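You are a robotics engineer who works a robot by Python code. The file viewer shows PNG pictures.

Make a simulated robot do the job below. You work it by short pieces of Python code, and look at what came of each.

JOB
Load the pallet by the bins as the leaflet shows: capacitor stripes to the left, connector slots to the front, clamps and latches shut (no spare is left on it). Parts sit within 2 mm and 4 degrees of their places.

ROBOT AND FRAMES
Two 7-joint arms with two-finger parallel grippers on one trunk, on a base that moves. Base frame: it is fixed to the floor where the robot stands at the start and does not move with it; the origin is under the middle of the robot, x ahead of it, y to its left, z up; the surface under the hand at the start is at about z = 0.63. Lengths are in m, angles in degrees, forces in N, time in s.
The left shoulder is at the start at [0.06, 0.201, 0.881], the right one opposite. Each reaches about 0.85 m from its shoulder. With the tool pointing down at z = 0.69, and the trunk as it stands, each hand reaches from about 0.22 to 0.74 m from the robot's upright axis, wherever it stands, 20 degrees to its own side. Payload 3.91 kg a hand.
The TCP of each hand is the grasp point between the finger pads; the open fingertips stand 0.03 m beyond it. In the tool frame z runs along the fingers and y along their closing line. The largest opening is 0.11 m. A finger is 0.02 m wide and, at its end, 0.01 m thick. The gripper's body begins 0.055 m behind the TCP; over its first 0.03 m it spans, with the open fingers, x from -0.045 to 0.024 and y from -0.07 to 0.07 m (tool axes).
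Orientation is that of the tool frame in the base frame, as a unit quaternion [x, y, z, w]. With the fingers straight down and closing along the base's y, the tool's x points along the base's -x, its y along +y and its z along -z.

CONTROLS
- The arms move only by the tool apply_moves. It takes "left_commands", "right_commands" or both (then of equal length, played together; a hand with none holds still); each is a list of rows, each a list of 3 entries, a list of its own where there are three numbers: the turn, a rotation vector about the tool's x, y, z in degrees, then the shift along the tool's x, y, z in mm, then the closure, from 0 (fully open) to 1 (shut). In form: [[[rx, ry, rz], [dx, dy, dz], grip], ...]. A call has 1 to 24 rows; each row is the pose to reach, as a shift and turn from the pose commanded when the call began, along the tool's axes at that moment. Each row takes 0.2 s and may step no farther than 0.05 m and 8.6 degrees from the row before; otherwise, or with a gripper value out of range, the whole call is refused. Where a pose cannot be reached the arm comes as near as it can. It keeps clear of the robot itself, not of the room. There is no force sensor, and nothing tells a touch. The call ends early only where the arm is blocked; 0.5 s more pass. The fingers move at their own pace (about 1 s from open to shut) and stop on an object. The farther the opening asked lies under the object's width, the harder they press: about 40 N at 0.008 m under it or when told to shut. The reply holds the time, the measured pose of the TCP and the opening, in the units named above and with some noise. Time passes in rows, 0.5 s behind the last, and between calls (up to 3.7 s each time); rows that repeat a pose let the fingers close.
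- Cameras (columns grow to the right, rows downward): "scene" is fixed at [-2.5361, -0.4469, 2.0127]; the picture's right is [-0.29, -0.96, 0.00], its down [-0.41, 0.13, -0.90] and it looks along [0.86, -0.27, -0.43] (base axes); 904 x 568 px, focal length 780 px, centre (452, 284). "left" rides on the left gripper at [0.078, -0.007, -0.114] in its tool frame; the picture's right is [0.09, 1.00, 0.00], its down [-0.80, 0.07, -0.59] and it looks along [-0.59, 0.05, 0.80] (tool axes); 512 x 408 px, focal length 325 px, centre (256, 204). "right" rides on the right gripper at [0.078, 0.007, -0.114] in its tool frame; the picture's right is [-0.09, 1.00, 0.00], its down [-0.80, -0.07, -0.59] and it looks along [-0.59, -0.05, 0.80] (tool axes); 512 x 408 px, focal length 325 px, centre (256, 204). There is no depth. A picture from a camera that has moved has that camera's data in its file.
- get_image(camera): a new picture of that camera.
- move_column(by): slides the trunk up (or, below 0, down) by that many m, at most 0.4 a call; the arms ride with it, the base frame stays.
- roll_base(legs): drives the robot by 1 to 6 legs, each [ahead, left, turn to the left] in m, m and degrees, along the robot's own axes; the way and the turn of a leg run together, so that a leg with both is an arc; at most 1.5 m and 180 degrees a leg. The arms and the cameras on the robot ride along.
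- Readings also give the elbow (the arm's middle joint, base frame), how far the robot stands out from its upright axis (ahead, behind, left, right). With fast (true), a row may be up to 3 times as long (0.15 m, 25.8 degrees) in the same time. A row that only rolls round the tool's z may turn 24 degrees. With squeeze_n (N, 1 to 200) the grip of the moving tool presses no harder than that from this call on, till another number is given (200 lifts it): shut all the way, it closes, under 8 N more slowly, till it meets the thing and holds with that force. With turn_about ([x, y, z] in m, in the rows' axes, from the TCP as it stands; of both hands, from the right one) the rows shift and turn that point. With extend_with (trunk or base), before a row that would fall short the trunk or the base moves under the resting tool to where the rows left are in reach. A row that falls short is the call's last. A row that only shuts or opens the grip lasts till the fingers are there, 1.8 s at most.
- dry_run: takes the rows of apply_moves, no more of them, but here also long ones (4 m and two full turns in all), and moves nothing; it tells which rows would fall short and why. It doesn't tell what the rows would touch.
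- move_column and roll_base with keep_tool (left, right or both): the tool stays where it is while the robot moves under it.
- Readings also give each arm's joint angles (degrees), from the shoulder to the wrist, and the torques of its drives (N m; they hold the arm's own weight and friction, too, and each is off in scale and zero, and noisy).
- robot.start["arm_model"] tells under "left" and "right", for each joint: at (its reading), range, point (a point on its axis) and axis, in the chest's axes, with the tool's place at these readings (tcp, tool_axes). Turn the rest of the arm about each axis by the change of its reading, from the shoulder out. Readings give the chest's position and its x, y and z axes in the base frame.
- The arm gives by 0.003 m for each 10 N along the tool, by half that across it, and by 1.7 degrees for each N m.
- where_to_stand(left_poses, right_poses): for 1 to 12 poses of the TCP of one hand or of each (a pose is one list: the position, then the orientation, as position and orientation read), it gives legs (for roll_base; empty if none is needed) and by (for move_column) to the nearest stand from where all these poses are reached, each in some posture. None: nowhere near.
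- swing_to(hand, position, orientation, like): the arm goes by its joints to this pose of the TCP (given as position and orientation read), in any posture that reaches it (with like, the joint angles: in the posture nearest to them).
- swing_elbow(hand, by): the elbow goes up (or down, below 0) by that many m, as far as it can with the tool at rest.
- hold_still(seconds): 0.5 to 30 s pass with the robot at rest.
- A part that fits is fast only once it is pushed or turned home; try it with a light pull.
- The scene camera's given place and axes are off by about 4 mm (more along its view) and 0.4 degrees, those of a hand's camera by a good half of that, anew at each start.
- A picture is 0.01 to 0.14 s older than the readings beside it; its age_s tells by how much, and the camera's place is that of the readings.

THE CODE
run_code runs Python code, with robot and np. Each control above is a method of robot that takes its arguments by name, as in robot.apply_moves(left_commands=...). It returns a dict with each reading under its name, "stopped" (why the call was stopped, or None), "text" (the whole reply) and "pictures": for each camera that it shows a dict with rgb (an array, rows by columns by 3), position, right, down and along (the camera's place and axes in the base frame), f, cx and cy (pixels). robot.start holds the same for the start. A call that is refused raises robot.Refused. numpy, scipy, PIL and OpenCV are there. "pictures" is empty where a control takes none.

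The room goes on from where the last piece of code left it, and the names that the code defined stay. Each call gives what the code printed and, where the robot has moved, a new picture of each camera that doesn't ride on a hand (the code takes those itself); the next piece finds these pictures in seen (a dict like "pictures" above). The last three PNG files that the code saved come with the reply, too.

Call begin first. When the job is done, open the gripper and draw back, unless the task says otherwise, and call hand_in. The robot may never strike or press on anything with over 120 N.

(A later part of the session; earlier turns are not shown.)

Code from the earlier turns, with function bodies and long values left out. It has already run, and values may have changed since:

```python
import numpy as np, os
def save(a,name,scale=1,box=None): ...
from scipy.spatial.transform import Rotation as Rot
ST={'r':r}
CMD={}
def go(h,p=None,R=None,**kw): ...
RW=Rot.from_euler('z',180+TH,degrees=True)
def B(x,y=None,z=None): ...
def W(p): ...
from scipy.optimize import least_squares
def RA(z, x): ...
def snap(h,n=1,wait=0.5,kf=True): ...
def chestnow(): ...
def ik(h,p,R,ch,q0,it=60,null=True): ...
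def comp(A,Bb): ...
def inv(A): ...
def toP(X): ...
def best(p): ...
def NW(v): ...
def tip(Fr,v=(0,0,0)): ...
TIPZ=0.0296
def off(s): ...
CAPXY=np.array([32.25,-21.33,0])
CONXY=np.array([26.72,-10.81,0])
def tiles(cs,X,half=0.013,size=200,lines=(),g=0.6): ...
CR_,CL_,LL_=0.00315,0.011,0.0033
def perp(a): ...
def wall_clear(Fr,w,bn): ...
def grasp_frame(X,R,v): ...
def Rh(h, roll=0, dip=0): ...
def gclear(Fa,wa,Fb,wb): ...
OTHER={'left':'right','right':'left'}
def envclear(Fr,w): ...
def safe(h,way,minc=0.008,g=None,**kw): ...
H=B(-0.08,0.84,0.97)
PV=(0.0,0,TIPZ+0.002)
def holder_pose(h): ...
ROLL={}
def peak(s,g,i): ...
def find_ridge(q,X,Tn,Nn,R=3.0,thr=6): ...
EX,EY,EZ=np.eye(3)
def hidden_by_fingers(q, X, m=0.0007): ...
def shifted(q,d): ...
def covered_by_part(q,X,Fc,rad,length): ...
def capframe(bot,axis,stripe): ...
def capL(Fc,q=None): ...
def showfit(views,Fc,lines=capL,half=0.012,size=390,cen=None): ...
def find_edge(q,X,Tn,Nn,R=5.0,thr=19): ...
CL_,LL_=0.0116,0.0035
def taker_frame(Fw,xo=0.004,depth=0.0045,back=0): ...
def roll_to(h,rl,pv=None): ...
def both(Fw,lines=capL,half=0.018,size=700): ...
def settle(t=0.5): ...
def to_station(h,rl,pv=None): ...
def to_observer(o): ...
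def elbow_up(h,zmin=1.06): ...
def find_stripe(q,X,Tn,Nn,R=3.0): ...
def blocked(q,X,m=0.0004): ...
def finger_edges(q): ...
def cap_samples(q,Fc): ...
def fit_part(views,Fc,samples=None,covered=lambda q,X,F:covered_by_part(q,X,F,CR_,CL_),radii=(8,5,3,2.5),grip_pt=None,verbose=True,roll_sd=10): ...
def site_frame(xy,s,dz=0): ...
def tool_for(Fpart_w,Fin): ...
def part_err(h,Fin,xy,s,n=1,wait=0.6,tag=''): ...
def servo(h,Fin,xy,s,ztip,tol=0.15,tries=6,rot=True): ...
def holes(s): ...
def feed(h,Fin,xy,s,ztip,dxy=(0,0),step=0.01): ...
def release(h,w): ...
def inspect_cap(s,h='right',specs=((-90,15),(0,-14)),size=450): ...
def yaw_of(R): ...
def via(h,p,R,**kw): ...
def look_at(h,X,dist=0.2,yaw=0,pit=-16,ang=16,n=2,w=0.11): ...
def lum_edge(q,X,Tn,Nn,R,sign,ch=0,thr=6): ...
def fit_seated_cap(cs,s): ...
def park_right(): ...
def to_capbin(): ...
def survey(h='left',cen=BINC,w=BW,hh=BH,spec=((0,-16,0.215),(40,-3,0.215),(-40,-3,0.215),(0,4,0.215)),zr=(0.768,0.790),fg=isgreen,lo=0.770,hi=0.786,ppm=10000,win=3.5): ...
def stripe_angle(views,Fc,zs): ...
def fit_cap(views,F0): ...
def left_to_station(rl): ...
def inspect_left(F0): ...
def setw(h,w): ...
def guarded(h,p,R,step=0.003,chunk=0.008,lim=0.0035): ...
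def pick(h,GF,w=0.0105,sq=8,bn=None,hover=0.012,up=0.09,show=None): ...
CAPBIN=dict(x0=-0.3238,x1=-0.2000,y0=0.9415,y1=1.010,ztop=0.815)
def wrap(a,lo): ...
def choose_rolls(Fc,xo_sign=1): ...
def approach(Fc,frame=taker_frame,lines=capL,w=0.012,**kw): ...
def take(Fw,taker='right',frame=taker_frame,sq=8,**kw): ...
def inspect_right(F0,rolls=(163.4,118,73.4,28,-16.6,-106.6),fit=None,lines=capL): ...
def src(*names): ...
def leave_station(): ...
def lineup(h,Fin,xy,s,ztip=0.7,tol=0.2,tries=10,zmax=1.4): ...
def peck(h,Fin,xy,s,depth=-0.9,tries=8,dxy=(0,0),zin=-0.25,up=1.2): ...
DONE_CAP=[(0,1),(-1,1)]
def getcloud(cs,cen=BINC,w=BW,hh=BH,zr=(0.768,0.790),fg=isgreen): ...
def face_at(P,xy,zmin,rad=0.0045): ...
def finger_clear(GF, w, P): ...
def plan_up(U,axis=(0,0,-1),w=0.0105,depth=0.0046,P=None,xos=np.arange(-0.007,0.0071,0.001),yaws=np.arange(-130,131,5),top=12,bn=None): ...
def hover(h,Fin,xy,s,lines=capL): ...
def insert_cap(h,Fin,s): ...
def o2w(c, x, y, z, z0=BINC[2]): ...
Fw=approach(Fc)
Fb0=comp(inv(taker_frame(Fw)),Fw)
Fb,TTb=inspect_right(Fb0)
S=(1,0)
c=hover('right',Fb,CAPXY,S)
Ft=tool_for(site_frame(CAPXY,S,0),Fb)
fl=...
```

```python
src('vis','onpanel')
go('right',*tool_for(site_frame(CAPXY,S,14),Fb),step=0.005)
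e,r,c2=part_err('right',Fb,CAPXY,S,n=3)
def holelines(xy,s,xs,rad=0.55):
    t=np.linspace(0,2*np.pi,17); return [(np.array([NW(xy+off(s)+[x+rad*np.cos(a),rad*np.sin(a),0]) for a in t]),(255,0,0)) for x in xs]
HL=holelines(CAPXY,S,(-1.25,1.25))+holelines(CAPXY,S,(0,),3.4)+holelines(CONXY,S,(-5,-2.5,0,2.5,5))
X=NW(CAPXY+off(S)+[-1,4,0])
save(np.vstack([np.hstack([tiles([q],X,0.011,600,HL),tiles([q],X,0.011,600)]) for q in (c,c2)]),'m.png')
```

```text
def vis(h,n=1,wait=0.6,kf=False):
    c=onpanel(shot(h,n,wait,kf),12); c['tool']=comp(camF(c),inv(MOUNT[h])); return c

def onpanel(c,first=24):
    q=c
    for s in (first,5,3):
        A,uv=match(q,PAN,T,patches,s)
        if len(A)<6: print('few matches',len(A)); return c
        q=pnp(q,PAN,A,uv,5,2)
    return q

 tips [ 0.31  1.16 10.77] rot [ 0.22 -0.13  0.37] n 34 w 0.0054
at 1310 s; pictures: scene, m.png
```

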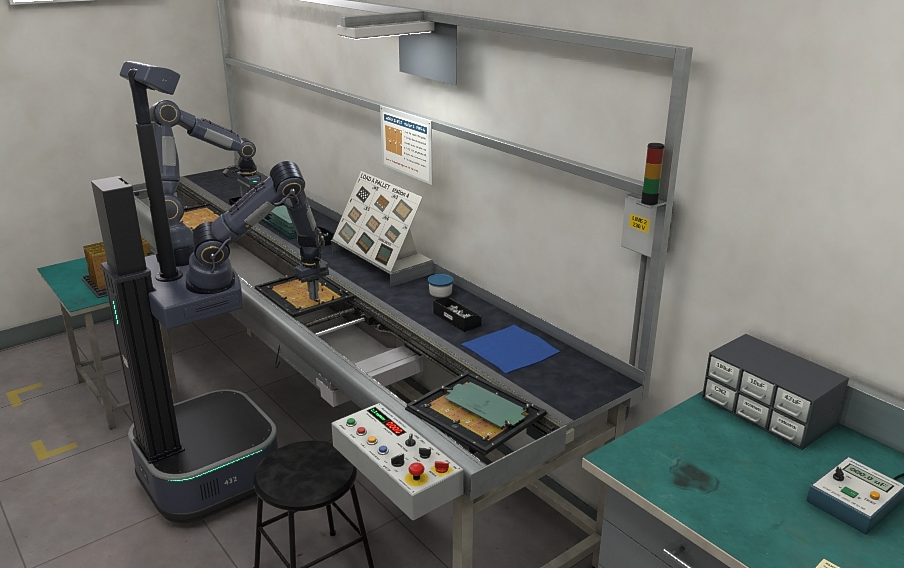

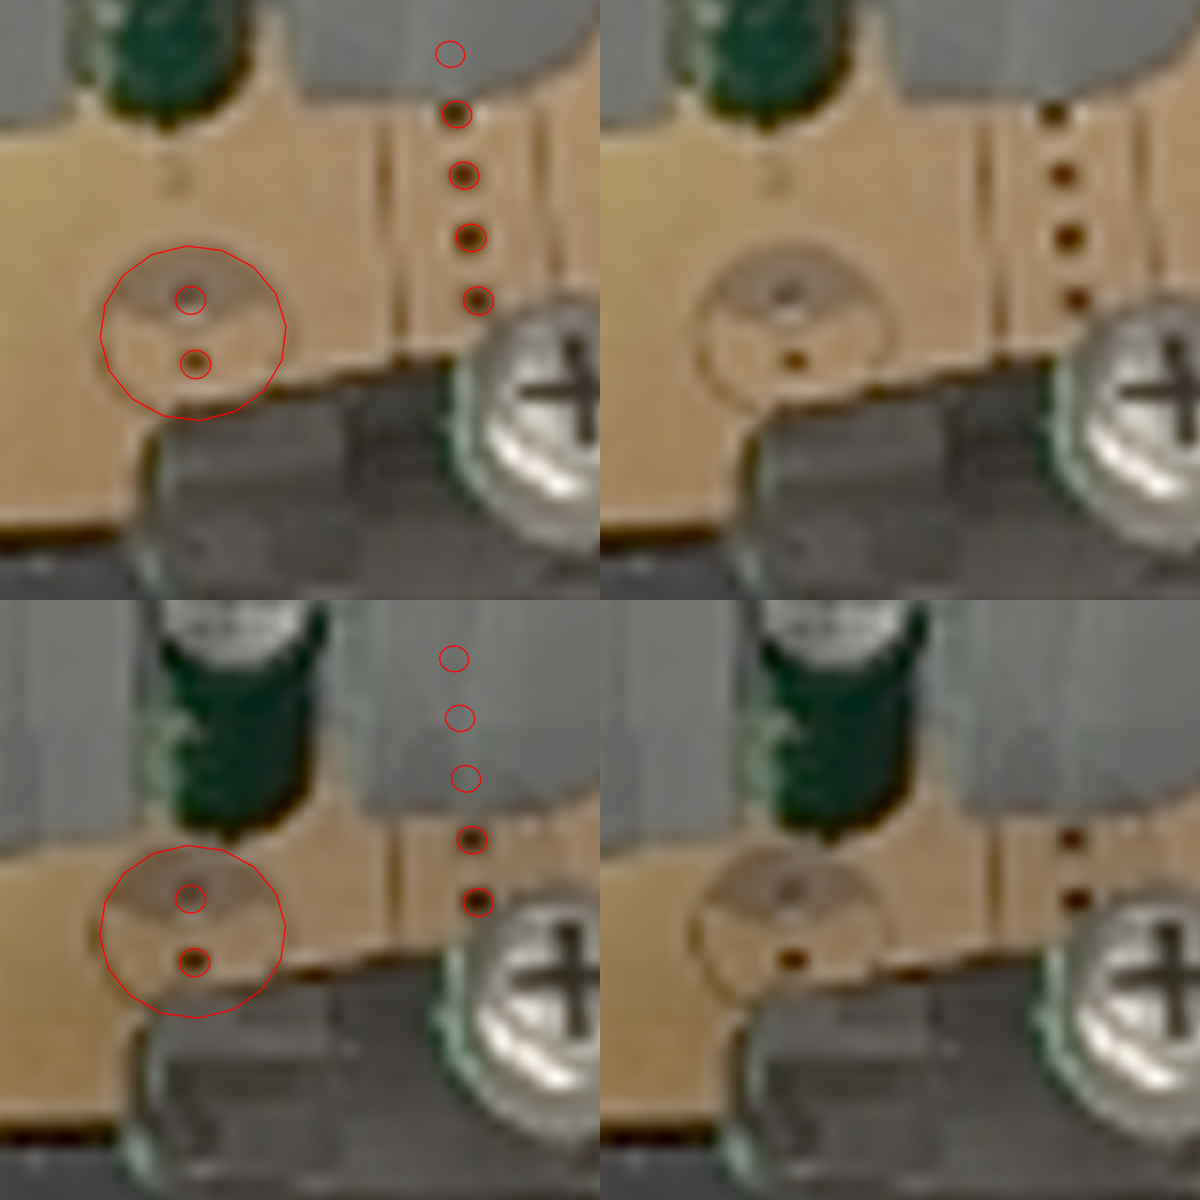

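```python
def insert_cap(h,Fin,s,dxy=(-0.2,0),zin=-0.45):
    xy=CAPXY+[dxy[0],dxy[1],0]
    e,r,c=servo(h,Fin,xy,s,2.5,0.6,tries=2)
    ok,e,c=peck(h,Fin,xy,s,tries=6,depth=-1.1,zin=zin)
    if ok:
        for z in (-2.2,-3.3,-4.3):
            e,r,c=feed(h,Fin,xy,s,z)
            if e[2]>z+1.2: break
    Fw=comp(c['tool'],Fin)
    save(np.hstack([tiles([c],Fw[0],0.012,600),tiles([c],Fw[0],0.012,600,capL(Fw,c))]),'m.png'); print(ok); return ok,e
ok,e=insert_cap('right',Fb,S,(-0.25,-0.05))
```

```text
servo tips [ 0.57  1.17 10.78] rot [ 0.21 -0.13  0.38] n 35 w 0.0054
  servo tips [-0.57 -0.71  2.86] rot [ 0.14 -0.11 -0.12] n 32 w 0.0054
  servo end tips [-0.27 -0.51  2.84] rot [-0.29  0.19 -0.14] n 32 w 0.0054
  up   tips [-0.03 -1.05  1.22] rot [-0.3   0.2  -0.13] n 31 w 0.0054
  peck tips [-0.14 -0.45 -0.28] rot [-0.28  0.11 -0.14] n 31 w 0.0054
  up   tips [ 0.33 -0.26  1.25] rot [-0.28  0.18 -0.12] n 31 w 0.0054
  peck tips [-0.44 -0.32 -0.26] rot [-0.32  0.16 -0.13] n 31 w 0.0054
  up   tips [-0.06 -0.05  0.99] rot [-0.3   0.19 -0.12] n 31 w 0.0054
  peck tips [ 0.15  0.09 -0.82] rot [-0.31  0.21 -0.13] n 31 w 0.0054
feed -2.2 tips [ 0.14 -0.23 -1.76] rot [-0.3   0.24 -0.08] n 30 w 0.0054
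     torques [-6.71, -14.71, 1.39, -2.14, -0.04, -0.03, -0.09]
feed -3.3 tips [-0.41  0.09 -2.68] rot [-0.3   0.21 -0.1 ] n 29 w 0.0054
     torques [-6.57, -14.78, 1.52, -2.26, -0.02, -0.12, -0.09]
feed -4.3 tips [-0.25 -0.26 -3.72] rot [-0.26  0.24 -0.07] n 29 w 0.0054
     torques [-6.19, -14.0, 1.26, -1.74, 0.01, -0.1, -0.1]
True
at 1325 s; pictures: scene, m.png
```

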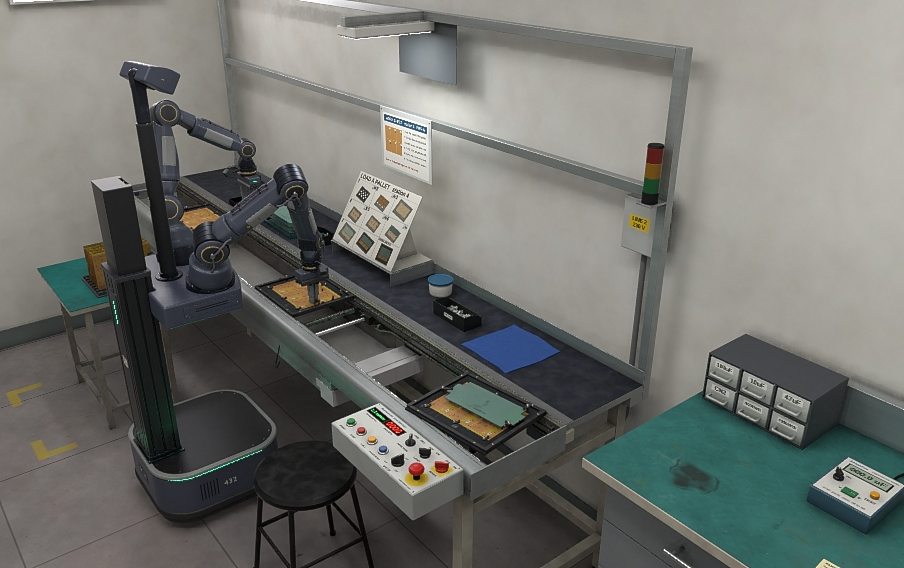

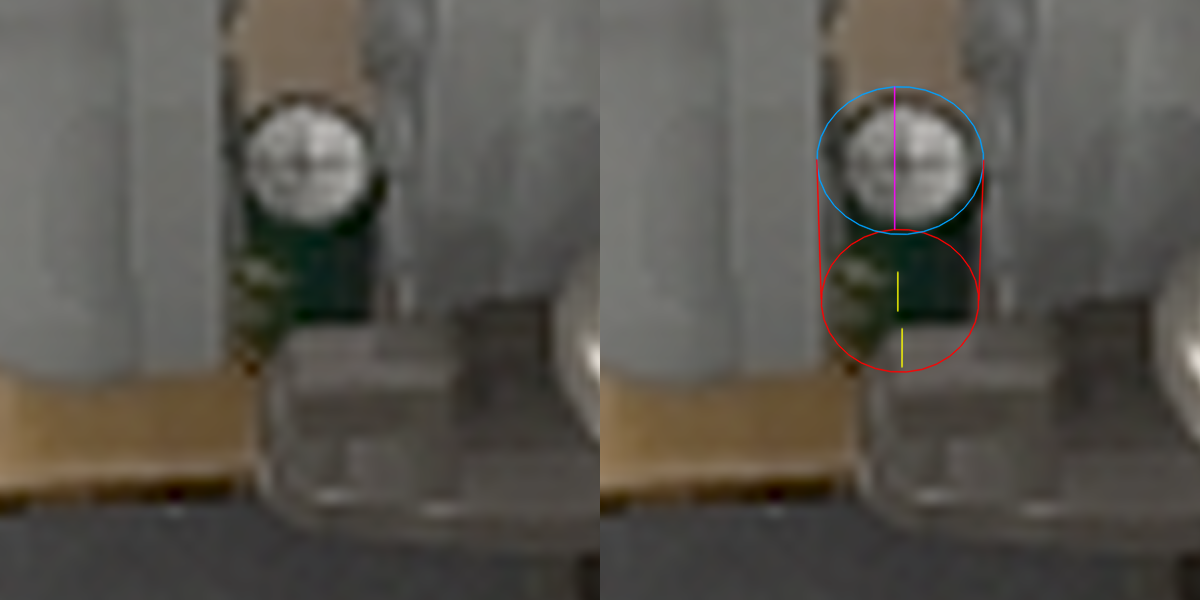

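```python
release('right',0.012); setw('right',0.11)
a,cs=inspect_cap(S); save(a,'m2.png'); F=fit_seated_cap(cs,S); DONE_CAP.append(S)
park_right(); to_capbin(); SV=survey(); CLD=getcloud(SV)
```

```text
right width 0.0125 None
right width 0.1096 None
cap (1, 0) offset [0.06 0.15 0.17] rot [-0.  -0.8  0.4] n [26 30 40] res 0.26
base [-0.0716  0.3777 -0.2   ] None
tracks 209 res 0.5395312170229261 -> 0.13859726012705664 [[-0.0, -1.2, 0.0], [0.0, 0.0, -0.0], [-0.1, -0.1, -0.2], [0.1, 0.3, 0.1]]
at 1359 s; pictures: scene, m2.png, m.png
```

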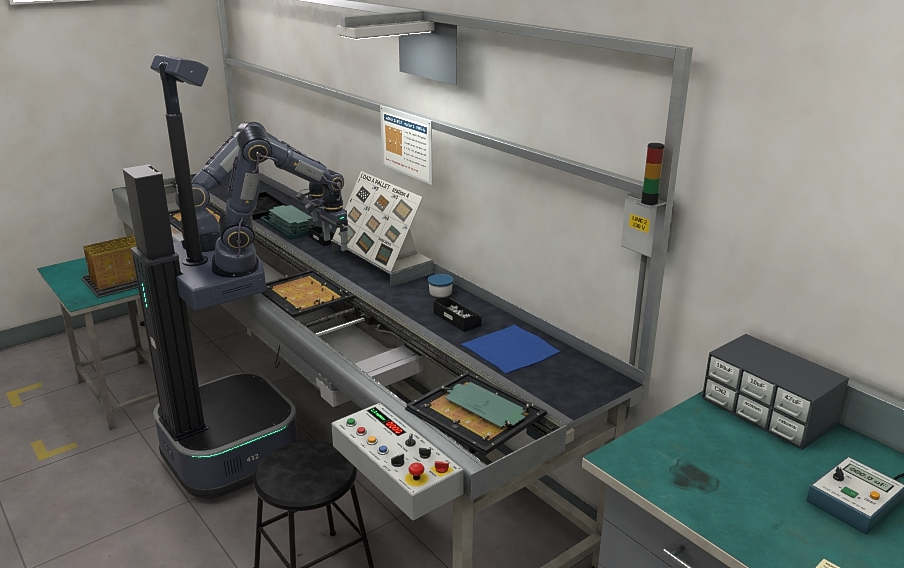

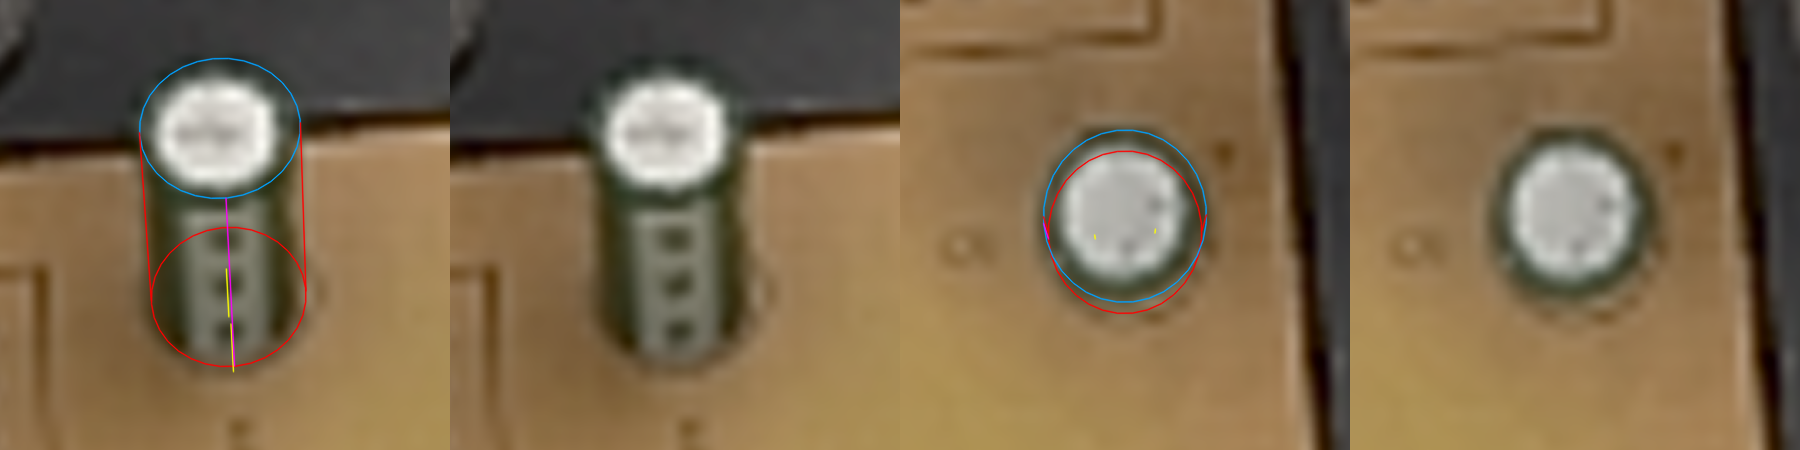

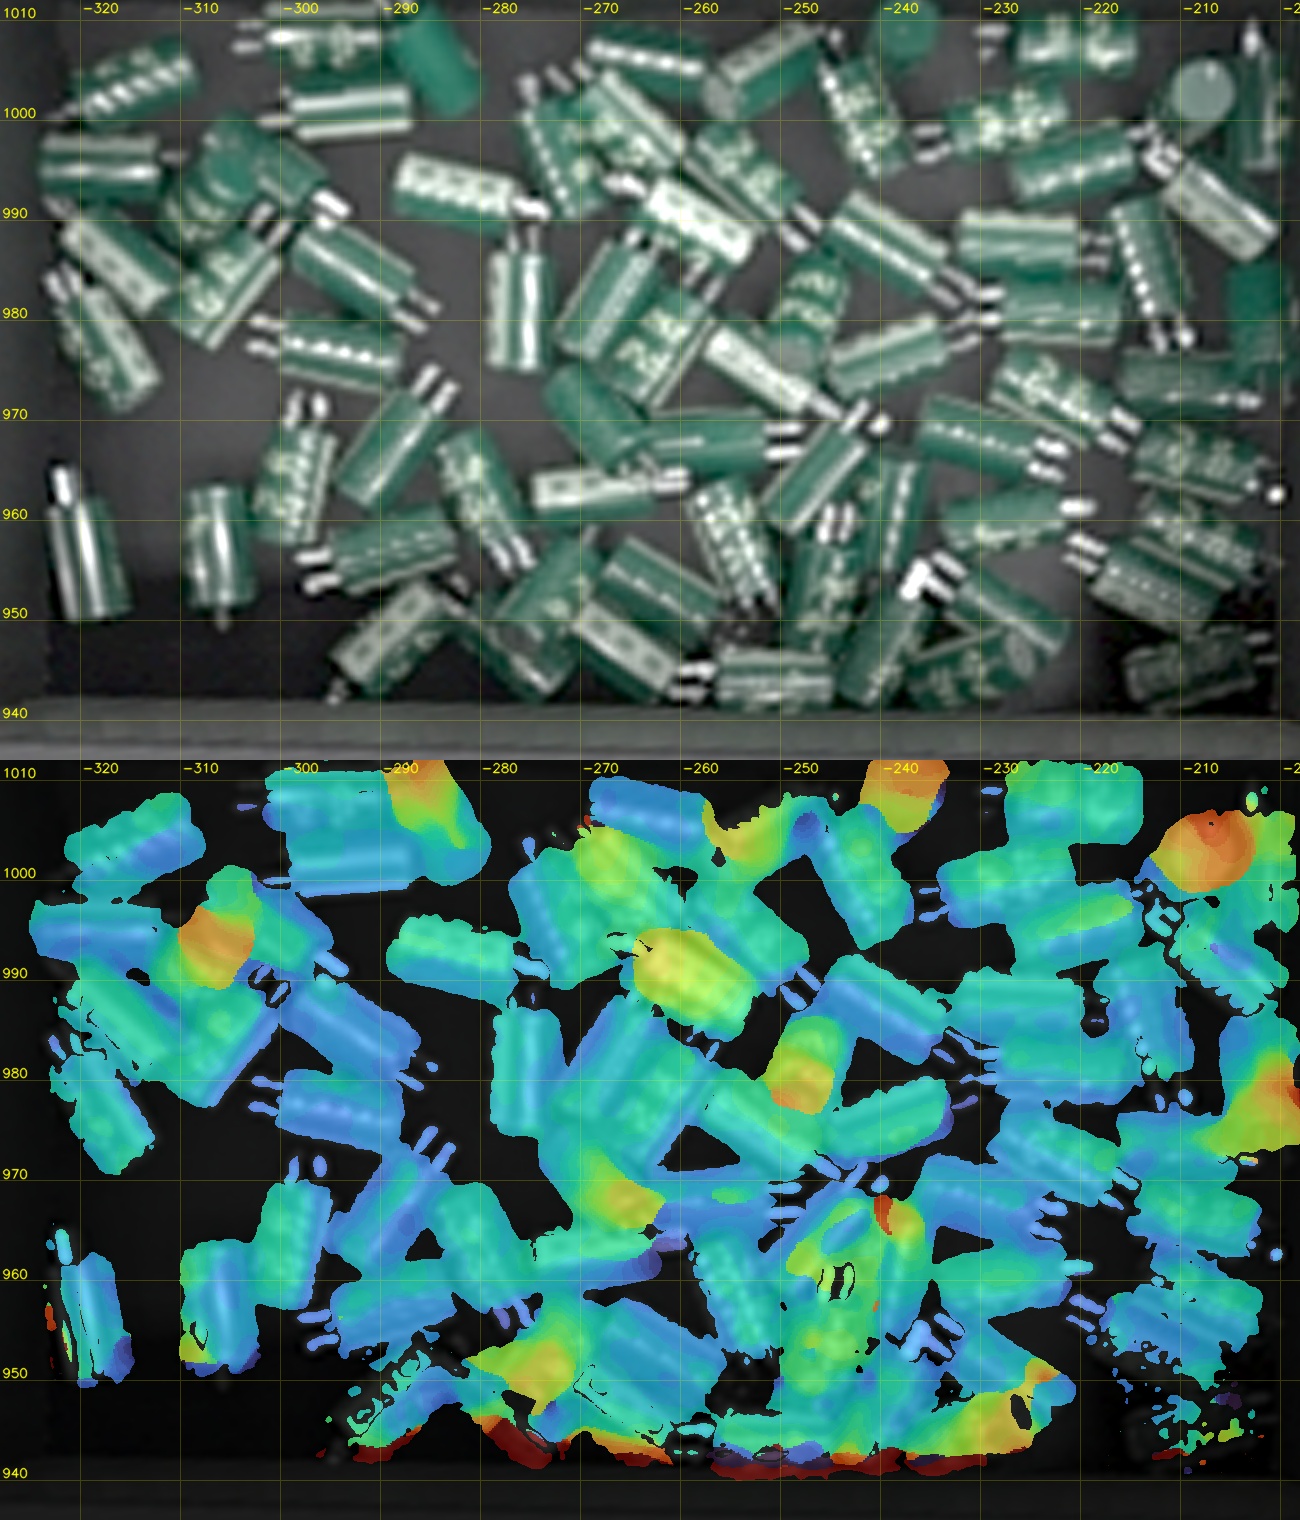

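```python
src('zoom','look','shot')
def cylfit(P,bot,ax,it=3):
    # fit a capacitor body (lead-face centre bot, axis toward head) to cloud points, W frame
    bot=np.array(bot,float);ax=np.array(ax,float);ax/=np.linalg.norm(ax)
    def sd(P,b,a):
        d=P-b; s=d@a; r=np.linalg.norm(d-np.outer(s,a),axis=1); q=np.stack([r-CR_,np.abs(s-CL_/2)-CL_/2],1)
        return np.linalg.norm(np.maximum(q,0),axis=1)+np.minimum(q.max(1),0)
    for k in range(it):
        Q=P[np.abs(sd(P,bot,ax))<0.0012]; _,u,v=perp(ax)
        def mk(x):
            a=ax+u*x[3]+v*x[4]; a/=np.linalg.norm(a); return bot+ax*CL_/2+x[:3]*1e-3-a*CL_/2,a
        s=least_squares(lambda x:np.r_[sd(Q,*mk(x))/0.0004*np.sqrt(40/len(Q)),x[:3]/1.0,x[3:]/0.15],np.zeros(5),loss='soft_l1'); bot,ax=mk(s.x)
    return bot,ax
CAND={'U1':((-0.3040,0.9935,0.7805),(-0.30,-0.42,-0.86)),'T':((-0.2650,0.9670,0.7790),(-0.52,0.62,-0.58)),'L':((-0.2635,0.9912,0.7785),(0.85,-0.45,-0.2)),'TT':((-0.2465,0.9840,0.7735),(-0.22,-0.72,0.65))}
o=[]
for k,(b,a) in CAND.items():
    a=np.array(a)/np.linalg.norm(a); mid=B(np.array(b)+a*CL_/2)
    o.append(np.hstack([tiles([q],mid,0.011,380,capL(capframe(B(b),B(a),(1,0,0)),q)[:2]) for q in SV]))
save(np.vstack(o),'m.png')
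```

```text
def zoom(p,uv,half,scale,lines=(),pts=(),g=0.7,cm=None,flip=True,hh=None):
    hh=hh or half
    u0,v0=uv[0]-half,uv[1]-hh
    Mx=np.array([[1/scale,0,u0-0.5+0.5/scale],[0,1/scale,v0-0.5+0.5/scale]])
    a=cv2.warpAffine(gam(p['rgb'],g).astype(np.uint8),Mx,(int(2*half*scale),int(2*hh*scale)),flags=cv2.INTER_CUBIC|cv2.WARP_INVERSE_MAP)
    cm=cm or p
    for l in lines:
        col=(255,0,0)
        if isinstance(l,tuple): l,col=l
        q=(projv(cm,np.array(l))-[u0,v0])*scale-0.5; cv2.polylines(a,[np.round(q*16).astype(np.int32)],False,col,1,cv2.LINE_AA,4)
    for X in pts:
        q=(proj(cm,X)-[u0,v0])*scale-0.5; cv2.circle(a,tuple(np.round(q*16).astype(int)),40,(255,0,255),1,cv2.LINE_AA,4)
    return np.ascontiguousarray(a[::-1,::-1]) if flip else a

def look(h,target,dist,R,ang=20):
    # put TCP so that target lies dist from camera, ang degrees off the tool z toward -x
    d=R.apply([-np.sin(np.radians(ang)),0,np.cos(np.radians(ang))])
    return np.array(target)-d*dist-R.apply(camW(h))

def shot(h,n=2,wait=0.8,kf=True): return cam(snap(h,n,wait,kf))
at 1359 s; pictures: m.png
```

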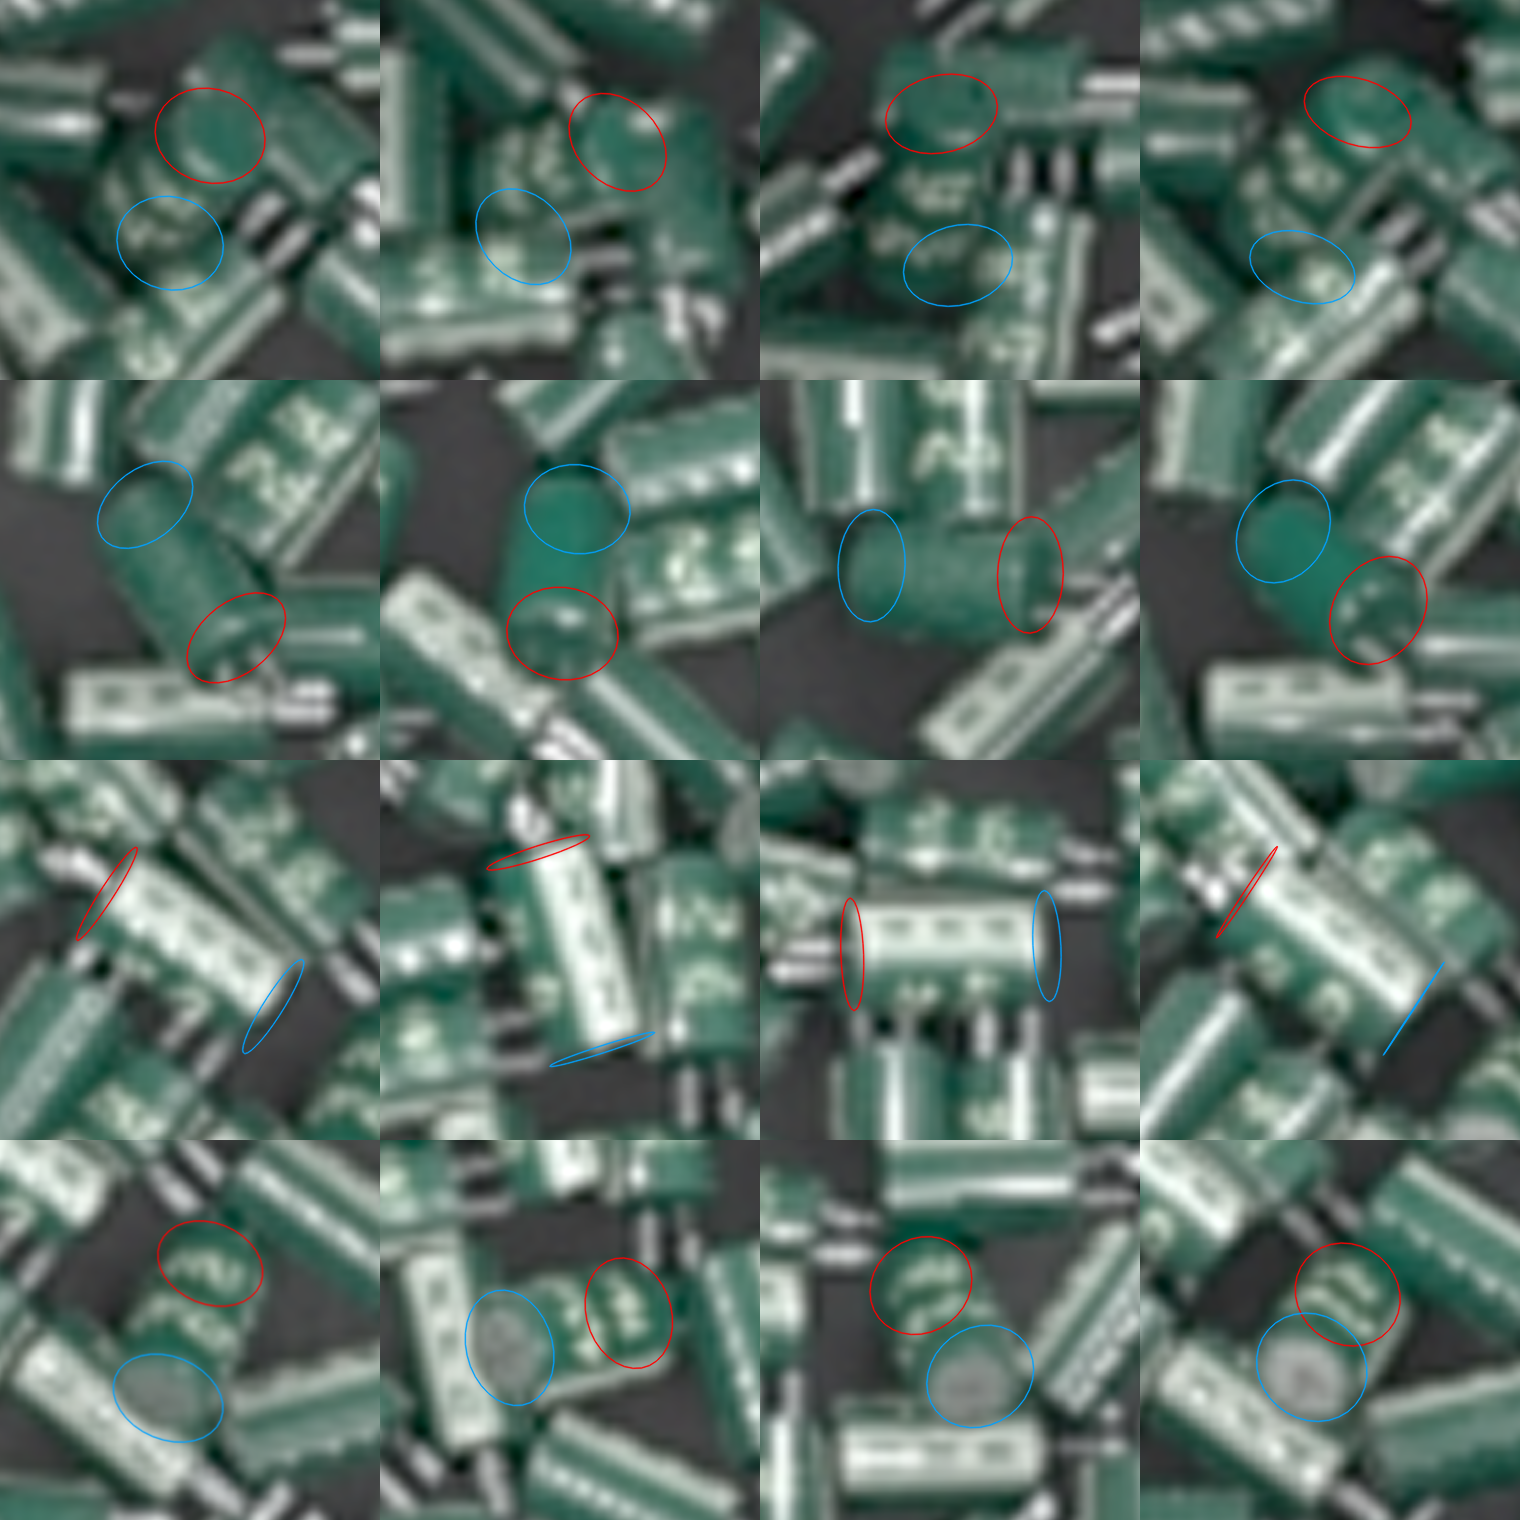

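```python
CAND={'U1':((-0.3042,0.9935,0.7805),(-0.41,-0.35,-0.84)),'T':((-0.2653,0.9668,0.7790),(-0.52,0.62,-0.58)),'L':((-0.2638,0.9912,0.7785),(0.85,-0.47,-0.2))}
t_=np.linspace(0,np.pi/2,5); OUT=np.array([(s*(0.0075+0.0025*np.cos(t)),TIPZ-0.0025+0.0025*np.sin(t)) for s in(1,-1) for t in t_]+[(0.01,0.015),(-0.01,0.015)])
def in_pad(x,z): 
    ax=np.abs(x); return (ax<0.0093)&(z<TIPZ-0.0003)&~((ax>0.007)&(z>TIPZ-0.0026)&(np.hypot(ax-0.007,z-TIPZ+0.0026)>0.0023))
def plan_cap(bot,ax,w=0.0095,top=5,P=None,bn=None,mis=(0,-12,12)):
    bot=np.array(bot,float);ax=np.array(ax,float);ax/=np.linalg.norm(ax); P=CLD if P is None else P
    P=P[np.linalg.norm(P[:,:2]-bot[:2],axis=1)<0.032]; d=P-bot; s=d@ax; r=np.linalg.norm(d-np.outer(s,ax),axis=1); P=P[~((r<0.0047)&(s>-0.004)&(s<CL_+0.001))&(P[:,2]<0.786)]; P=P[P[:,2]>0.774][::2]
    y0=np.cross([0,0,1],ax); y0/=np.linalg.norm(y0); res=[]; ss=np.arange(0.0002,CL_,0.0004)
    for m in mis:
      for sg in (1,-1):
        y=Rot.from_rotvec([0,0,np.radians(m)]).apply(y0*sg)
        for tl in (-20,-10,0,10,20):
            z=Rot.from_rotvec(y*np.radians(tl)).apply([0,0,-1]); x=np.cross(y,z); R=RA(z,x)
            if abs(yaw_of(R))>140: continue
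            at=np.array([ax@x,ax@z]); oop=ax@y; at/=np.linalg.norm(at)
            for bx in np.arange(-0.008,0.0081,0.001):
                for bz in np.arange(0.024,0.0291,0.0005):
                    cl=in_pad(bx+ss*at[0],bz+ss*at[1]).sum()*0.0004; free=CL_-((OUT-[bx,bz])@at).max()
                    if cl<0.003 or free<0.005: continue
                    GF=grasp_frame(B(bot+ax*0.002),R,(bx+at[0]*0.002,0,bz+at[1]*0.002)); wc=wall_clear(GF,w,bn or CAPBIN)
                    if wc<0.001: continue
                    fc=finger_clear(GF,w,P)
                    res.append((min(fc,0.001)*1.5+min(cl,0.0045)+min(free,0.0062)+0.4*min(wc,0.003)-abs(oop)*0.004-abs(tl)*1e-5,m,round(yaw_of(R)),tl,bx,bz,cl,free,wc,fc,GF,at))
    res.sort(key=lambda r:-r[0])
    for r in res[:top]: print('  score %.1f mis %d yaw %d tilt %d bx %.1f bz %.1f contact %.1f free %.1f wall %.1f clear %.1f'%(r[0]*1e3,*r[1:4],*(np.array(r[4:10])*1e3)))
    return res
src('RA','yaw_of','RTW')
PL={}
for k,(b,a) in CAND.items(): print(k); PL[k]=plan_cap(b,a)
```

```text
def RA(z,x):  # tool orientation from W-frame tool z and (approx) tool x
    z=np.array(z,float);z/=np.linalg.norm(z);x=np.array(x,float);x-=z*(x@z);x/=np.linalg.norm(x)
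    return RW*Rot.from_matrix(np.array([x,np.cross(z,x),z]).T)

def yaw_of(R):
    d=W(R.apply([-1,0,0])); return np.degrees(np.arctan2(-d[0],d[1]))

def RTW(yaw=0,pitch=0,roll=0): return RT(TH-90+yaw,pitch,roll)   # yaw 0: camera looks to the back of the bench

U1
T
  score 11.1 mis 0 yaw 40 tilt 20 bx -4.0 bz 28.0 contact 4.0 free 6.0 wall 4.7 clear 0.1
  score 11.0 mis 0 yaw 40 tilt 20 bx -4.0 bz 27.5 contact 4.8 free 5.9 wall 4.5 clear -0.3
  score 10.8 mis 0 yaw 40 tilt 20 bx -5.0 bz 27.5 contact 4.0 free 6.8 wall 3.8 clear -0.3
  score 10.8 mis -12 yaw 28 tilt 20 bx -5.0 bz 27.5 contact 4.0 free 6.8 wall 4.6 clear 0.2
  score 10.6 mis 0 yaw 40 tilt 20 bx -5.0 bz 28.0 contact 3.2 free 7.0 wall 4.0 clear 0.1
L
at 1359 s; pictures: none, as the robot has not moved
```

```python
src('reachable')
r=PL['T'][0]; R=r[10][1]; at=r[11]; b,a=CAND['T']; a=np.array(a)/np.linalg.norm(a)
bx,bz=-0.0043,0.0277
GF=grasp_frame(B(np.array(b)),R,(bx,0,bz)); Fcw=capframe(B(np.array(b)),B(a),B(0,0,1.0))
F0=comp(inv(GF),Fcw); print(F0[0],F0[1].apply(EZ),W(tip(GF)))
pick('left',GF,w=0.0098,show=capL(Fcw)[:2])
```

```text
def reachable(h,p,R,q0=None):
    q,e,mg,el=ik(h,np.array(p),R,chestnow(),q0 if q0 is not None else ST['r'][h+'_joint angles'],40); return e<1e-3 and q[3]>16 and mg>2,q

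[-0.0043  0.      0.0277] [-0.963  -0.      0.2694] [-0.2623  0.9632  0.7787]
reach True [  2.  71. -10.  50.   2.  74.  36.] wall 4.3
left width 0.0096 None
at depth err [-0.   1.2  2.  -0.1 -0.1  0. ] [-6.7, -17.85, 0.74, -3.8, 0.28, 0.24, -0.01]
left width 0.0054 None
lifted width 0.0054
at 1377 s; pictures: scene, m.png
```

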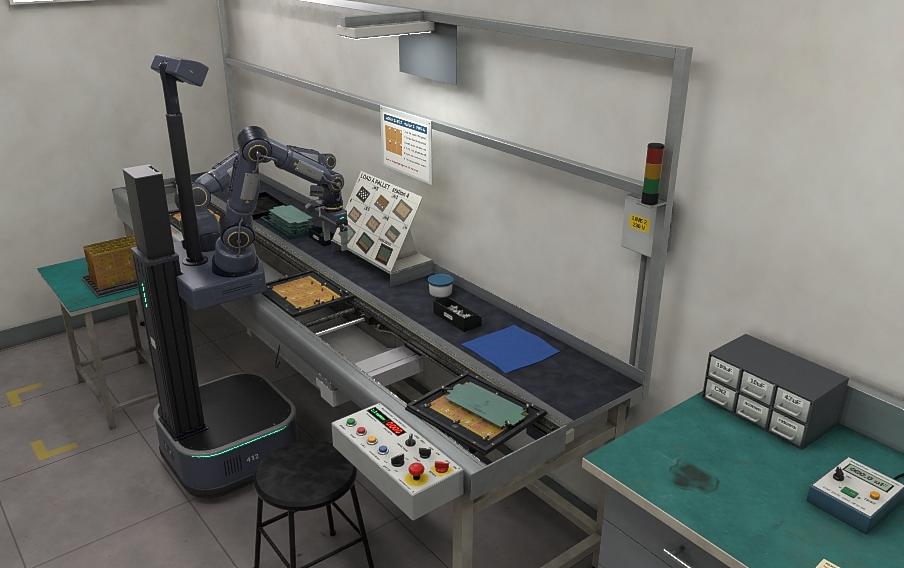

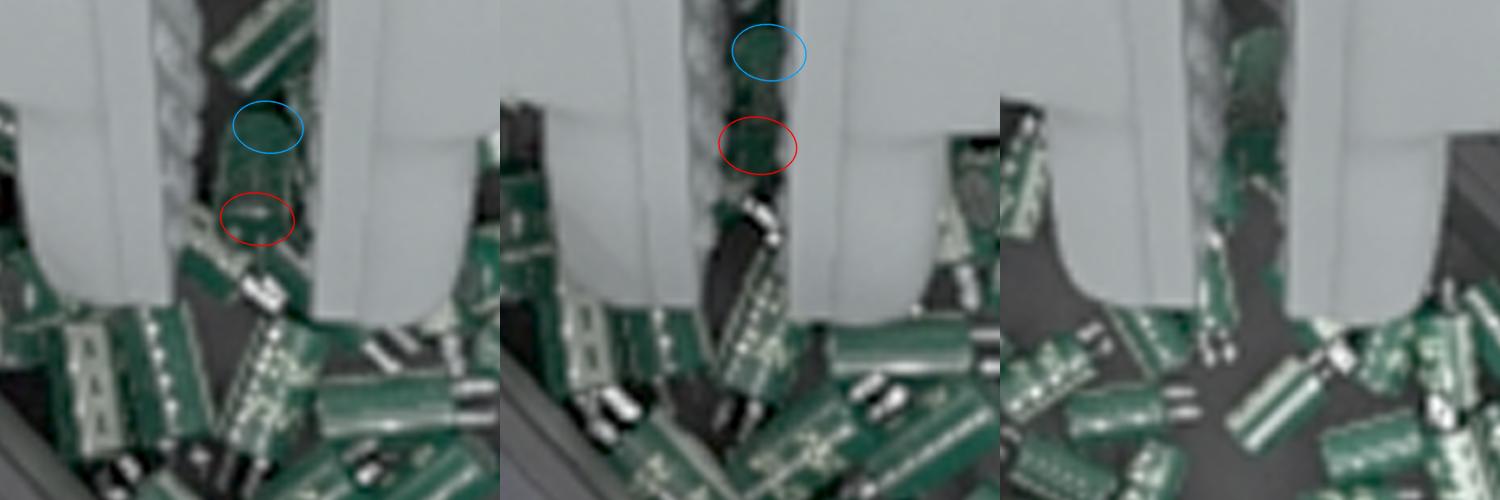

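```python
try:
    Fc,TT=inspect_left(F0)
except Exception as ex:
    import traceback; traceback.print_exc()
```

```text
stripe score 0.86 0.39
{'fs': (32, 0.2), 'ft': (26, 0.27), 'ld': (16, 0.12), 'st': (14, 0.09), 'cb': (6, 0.09), 'fi': (19, 0.16), 'ct': (4, 0.79), 'cs': (64, 0.15)} bias [ 1.84 -0.31 -0.49  2.03] shift [[-0.18, 3.32], [0.47, -0.23], [0.57, 0.53], [0.41, 0.19]]
origin [-4.08 -0.6  28.88] axis [-0.9867 -0.0189  0.1612] x [-0.066  0.954 -0.294] lead tips [-0.62 -0.54 28.31]
at 1404 s; pictures: scene, m2.png
```

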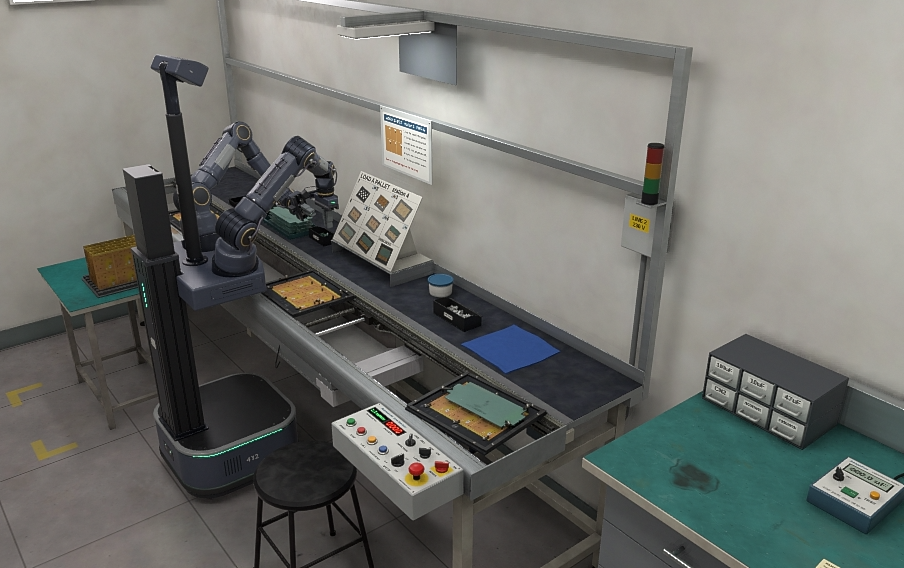

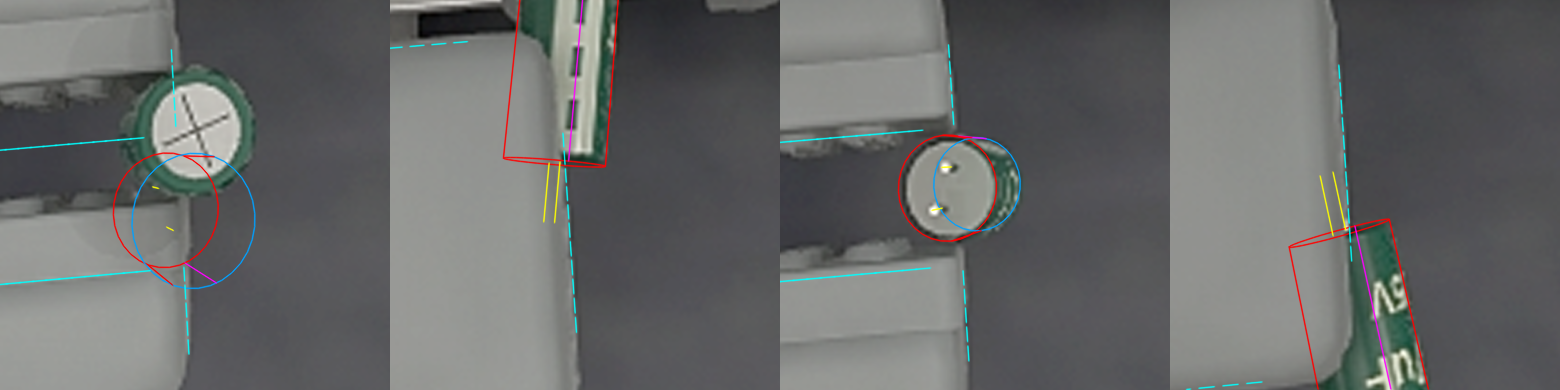

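```python
F1=capframe((Fc[0][0],0,Fc[0][2]),Fc[1].apply(EZ)*[1,0,1],-Fc[1].apply(EX))
Fc,TV=fit_part(TT[1:],F1,radii=(5,3,2.5))
save(showfit([TT[0]]+TV,Fc,cen=np.array([-0.007,0,0.029]),half=0.013),'m2.png')
def arm_ok(h,F,q0=None):
    q,e,mg,el=ik(h,F[0],F[1],chestnow(),q0 if q0 is not None else ST['r'][h+'_joint angles'],40); return (e<1e-3 and q[3]>16),mg,el,q
def plan_ho(Fc,Ftk,giver='left',cen=None,els=(0,20,40),azs=(-20,0,20),top=5,wt=0.012,step=15,wg=0.0055):
    # Fc: part in giver's tool; Ftk: part in taker's tool. The taker's z points at the station from its own side.
    taker=OTHER[giver]; cen=H if cen is None else cen; s=1 if taker=='left' else -1; res=[]
    G=comp(Ftk,inv(Fc)); I=(np.zeros(3),Rot.identity()); print('hand gap',round(gclear(I,wt,G,wg)*1e3,1),round(gclear(I,0.0055,G,0.0125)*1e3,1))
    for el in els:
        for az in azs:
            for rl in np.arange(-100,161,step):
                Rt=RW*Rot.from_euler('z',az*-s,degrees=True)*RW.inv()*Rh(taker,rl,el); Ft=grasp_frame(cen,Rt,Ftk[0]); Fg=comp(Ft,G)
                zg=W(Fg[1].apply(EZ))
                if zg[2]>0.25 or zg[1]<-0.35 or zg[0]*s>0.2: continue
                en=min(envclear(Ft,wt),envclear(Fg,wg))
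                if en<0.012: continue
                o1,m1,e1,q1=arm_ok(taker,Ft)
                if not o1: continue
                o2,m2,e2,q2=arm_ok(giver,Fg)
                if not o2: continue
                res.append((min(m1,m2,25)+min(e1[2]-0.95,e2[2]-0.95,0.1)*100+min(en,0.04)*200-abs(az)*0.1-el*0.05,el,az,rl,m1,m2,e1[2],e2[2],en,Ft,Fg,q1,q2))
    res.sort(key=lambda r:-r[0])
    for r in res[:top]: print('score %.1f el %d az %d roll %d margins %.0f %.0f elbows %.2f %.2f env %.3f'%r[:9],'giver z',W(r[10][1].apply(EZ)).round(2),'x',W(r[10][1].apply(EX)).round(2),r[11].round(),r[12].round())
    return res
Ftk=Fb0; print(Ftk[0]); HO=plan_ho(Fc,Ftk)
```

```text
{'fs': (32, 0.22), 'ft': (20, 0.22), 'st': (13, 0.09), 'ld': (12, 0.16), 'cb': (4, 0.05), 'fi': (24, 0.13), 'ct': (4, 0.85), 'cs': (67, 0.17)} bias [ 1.85 -0.32 -0.47 -0.75] shift [[0.45, -0.24], [0.52, -0.02], [0.39, 0.19]]
origin [-4.09 -0.09 28.9 ] axis [-0.9867 -0.0141  0.1617] x [-0.061  0.956 -0.288] lead tips [-0.64 -0.04 28.34]
[0.004  0.     0.0367]
hand gap 1.4 0.8
score 41.4 el 0 az 0 roll 155 margins 50 23 elbows 1.20 1.31 env 0.091 giver z [ 0.16  0.14 -0.98] x [-0.99  0.01 -0.16] [ 27.  56.  25. 102.  58.  60.  98.] [  1.  38.  39. 100. 135. -57. 149.]
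score 41.0 el 0 az -20 roll 125 margins 33 29 elbows 1.13 1.38 env 0.130 giver z [ 0.36  0.52 -0.78] x [-0.9   0.42 -0.14] [ 46.  63.  45. 119.  78.  33.  42.] [-36.  25. -13. 123. 129.  -5. 138.]
score 41.0 el 0 az -20 roll 140 margins 33 37 elbows 1.15 1.32 env 0.127 giver z [ 0.28  0.31 -0.91] x [-0.91  0.38 -0.15] [ 43.  61.  42. 119.  81.  36.  55.] [  8.  34.  43. 111. 125. -41. 135.]
score 40.0 el 20 az -20 roll 125 margins 31 29 elbows 1.23 1.32 env 0.155 giver z [ 0.6   0.43 -0.67] x [-0.8   0.38 -0.47] [ 38.  46.  46. 121.  73.  18.  64.] [ 19.  30.  38. 123. 125.  -4. 134.]
score 39.8 el 20 az 0 roll 140 margins 47 23 elbows 1.28 1.34 env 0.124 giver z [ 0.46  0.39 -0.8 ] x [-0.87  0.05 -0.48] [ 15.  43.  16. 105.  53.  52.  96.] [  6.  27.  30. 119. 135. -17. 149.]
at 1404 s; pictures: m2.png
```

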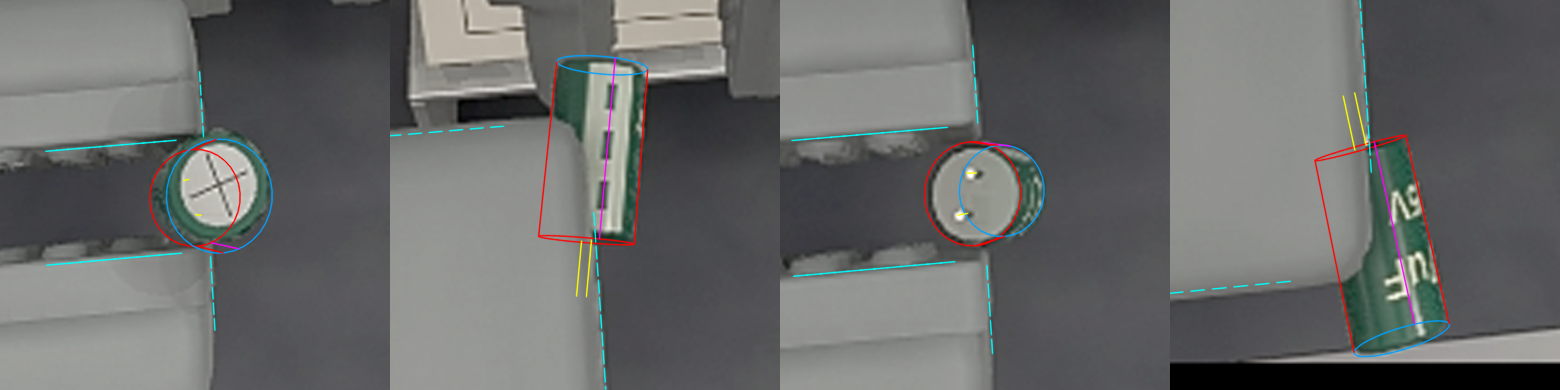

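```python
r=HO[0]; Fg=r[10]; rB=150
Ft=grasp_frame(H,Rh('right',rB,0),Ftk[0]); Fg=comp(Ft,comp(Ftk,inv(Fc))); print(W(Fg[1].apply(EZ)),W(Fg[1].apply(EX)))
safe('right',[(CMD['right'][0]+B(0.15,-0.02,0.03),CMD['right'][1])]); setw('right',0.012)
roll_to('left',-20); elbow_up('left')
safe('left',[grasp_frame(H,RW*Rot.from_euler('z',-25,degrees=True)*RW.inv()*Rh('left',0,55),PV),Fg],step=0.02,astep=6); elbow_up('left')
print(ST['r']['left_joint angles'],ST['r']['left_width'])
Fw=comp(best(snap('left')),Fc); kw=dict(depth=0.0038)
safe('right',[grasp_frame(H+B(0.13,0,0),Rh('right',0,30),PV),grasp_frame(H+B(0.1,0,0),Rh('right',rB/2,10),PV),taker_frame(Fw,back=0.05,**kw)],step=0.025); elbow_up('right'); snap('right')
safe('right',[taker_frame(Fw,back=0.025,**kw)],step=0.012); snap('right')
safe('right',[taker_frame(Fw,back=0.007,**kw)],minc=0.004,step=0.006); ROLL['right']=rB
both(Fw,capL,size=600)
```

```text
[ 0.1617  0.2228 -0.9614] [-0.9867  0.0226 -0.1607]
right width 0.0124 None
[-22.6, 30.5, 7.1, 104.3, -28.9, 42.5, -42.6] 0.0054
at 1429 s; pictures: scene, m.png
```

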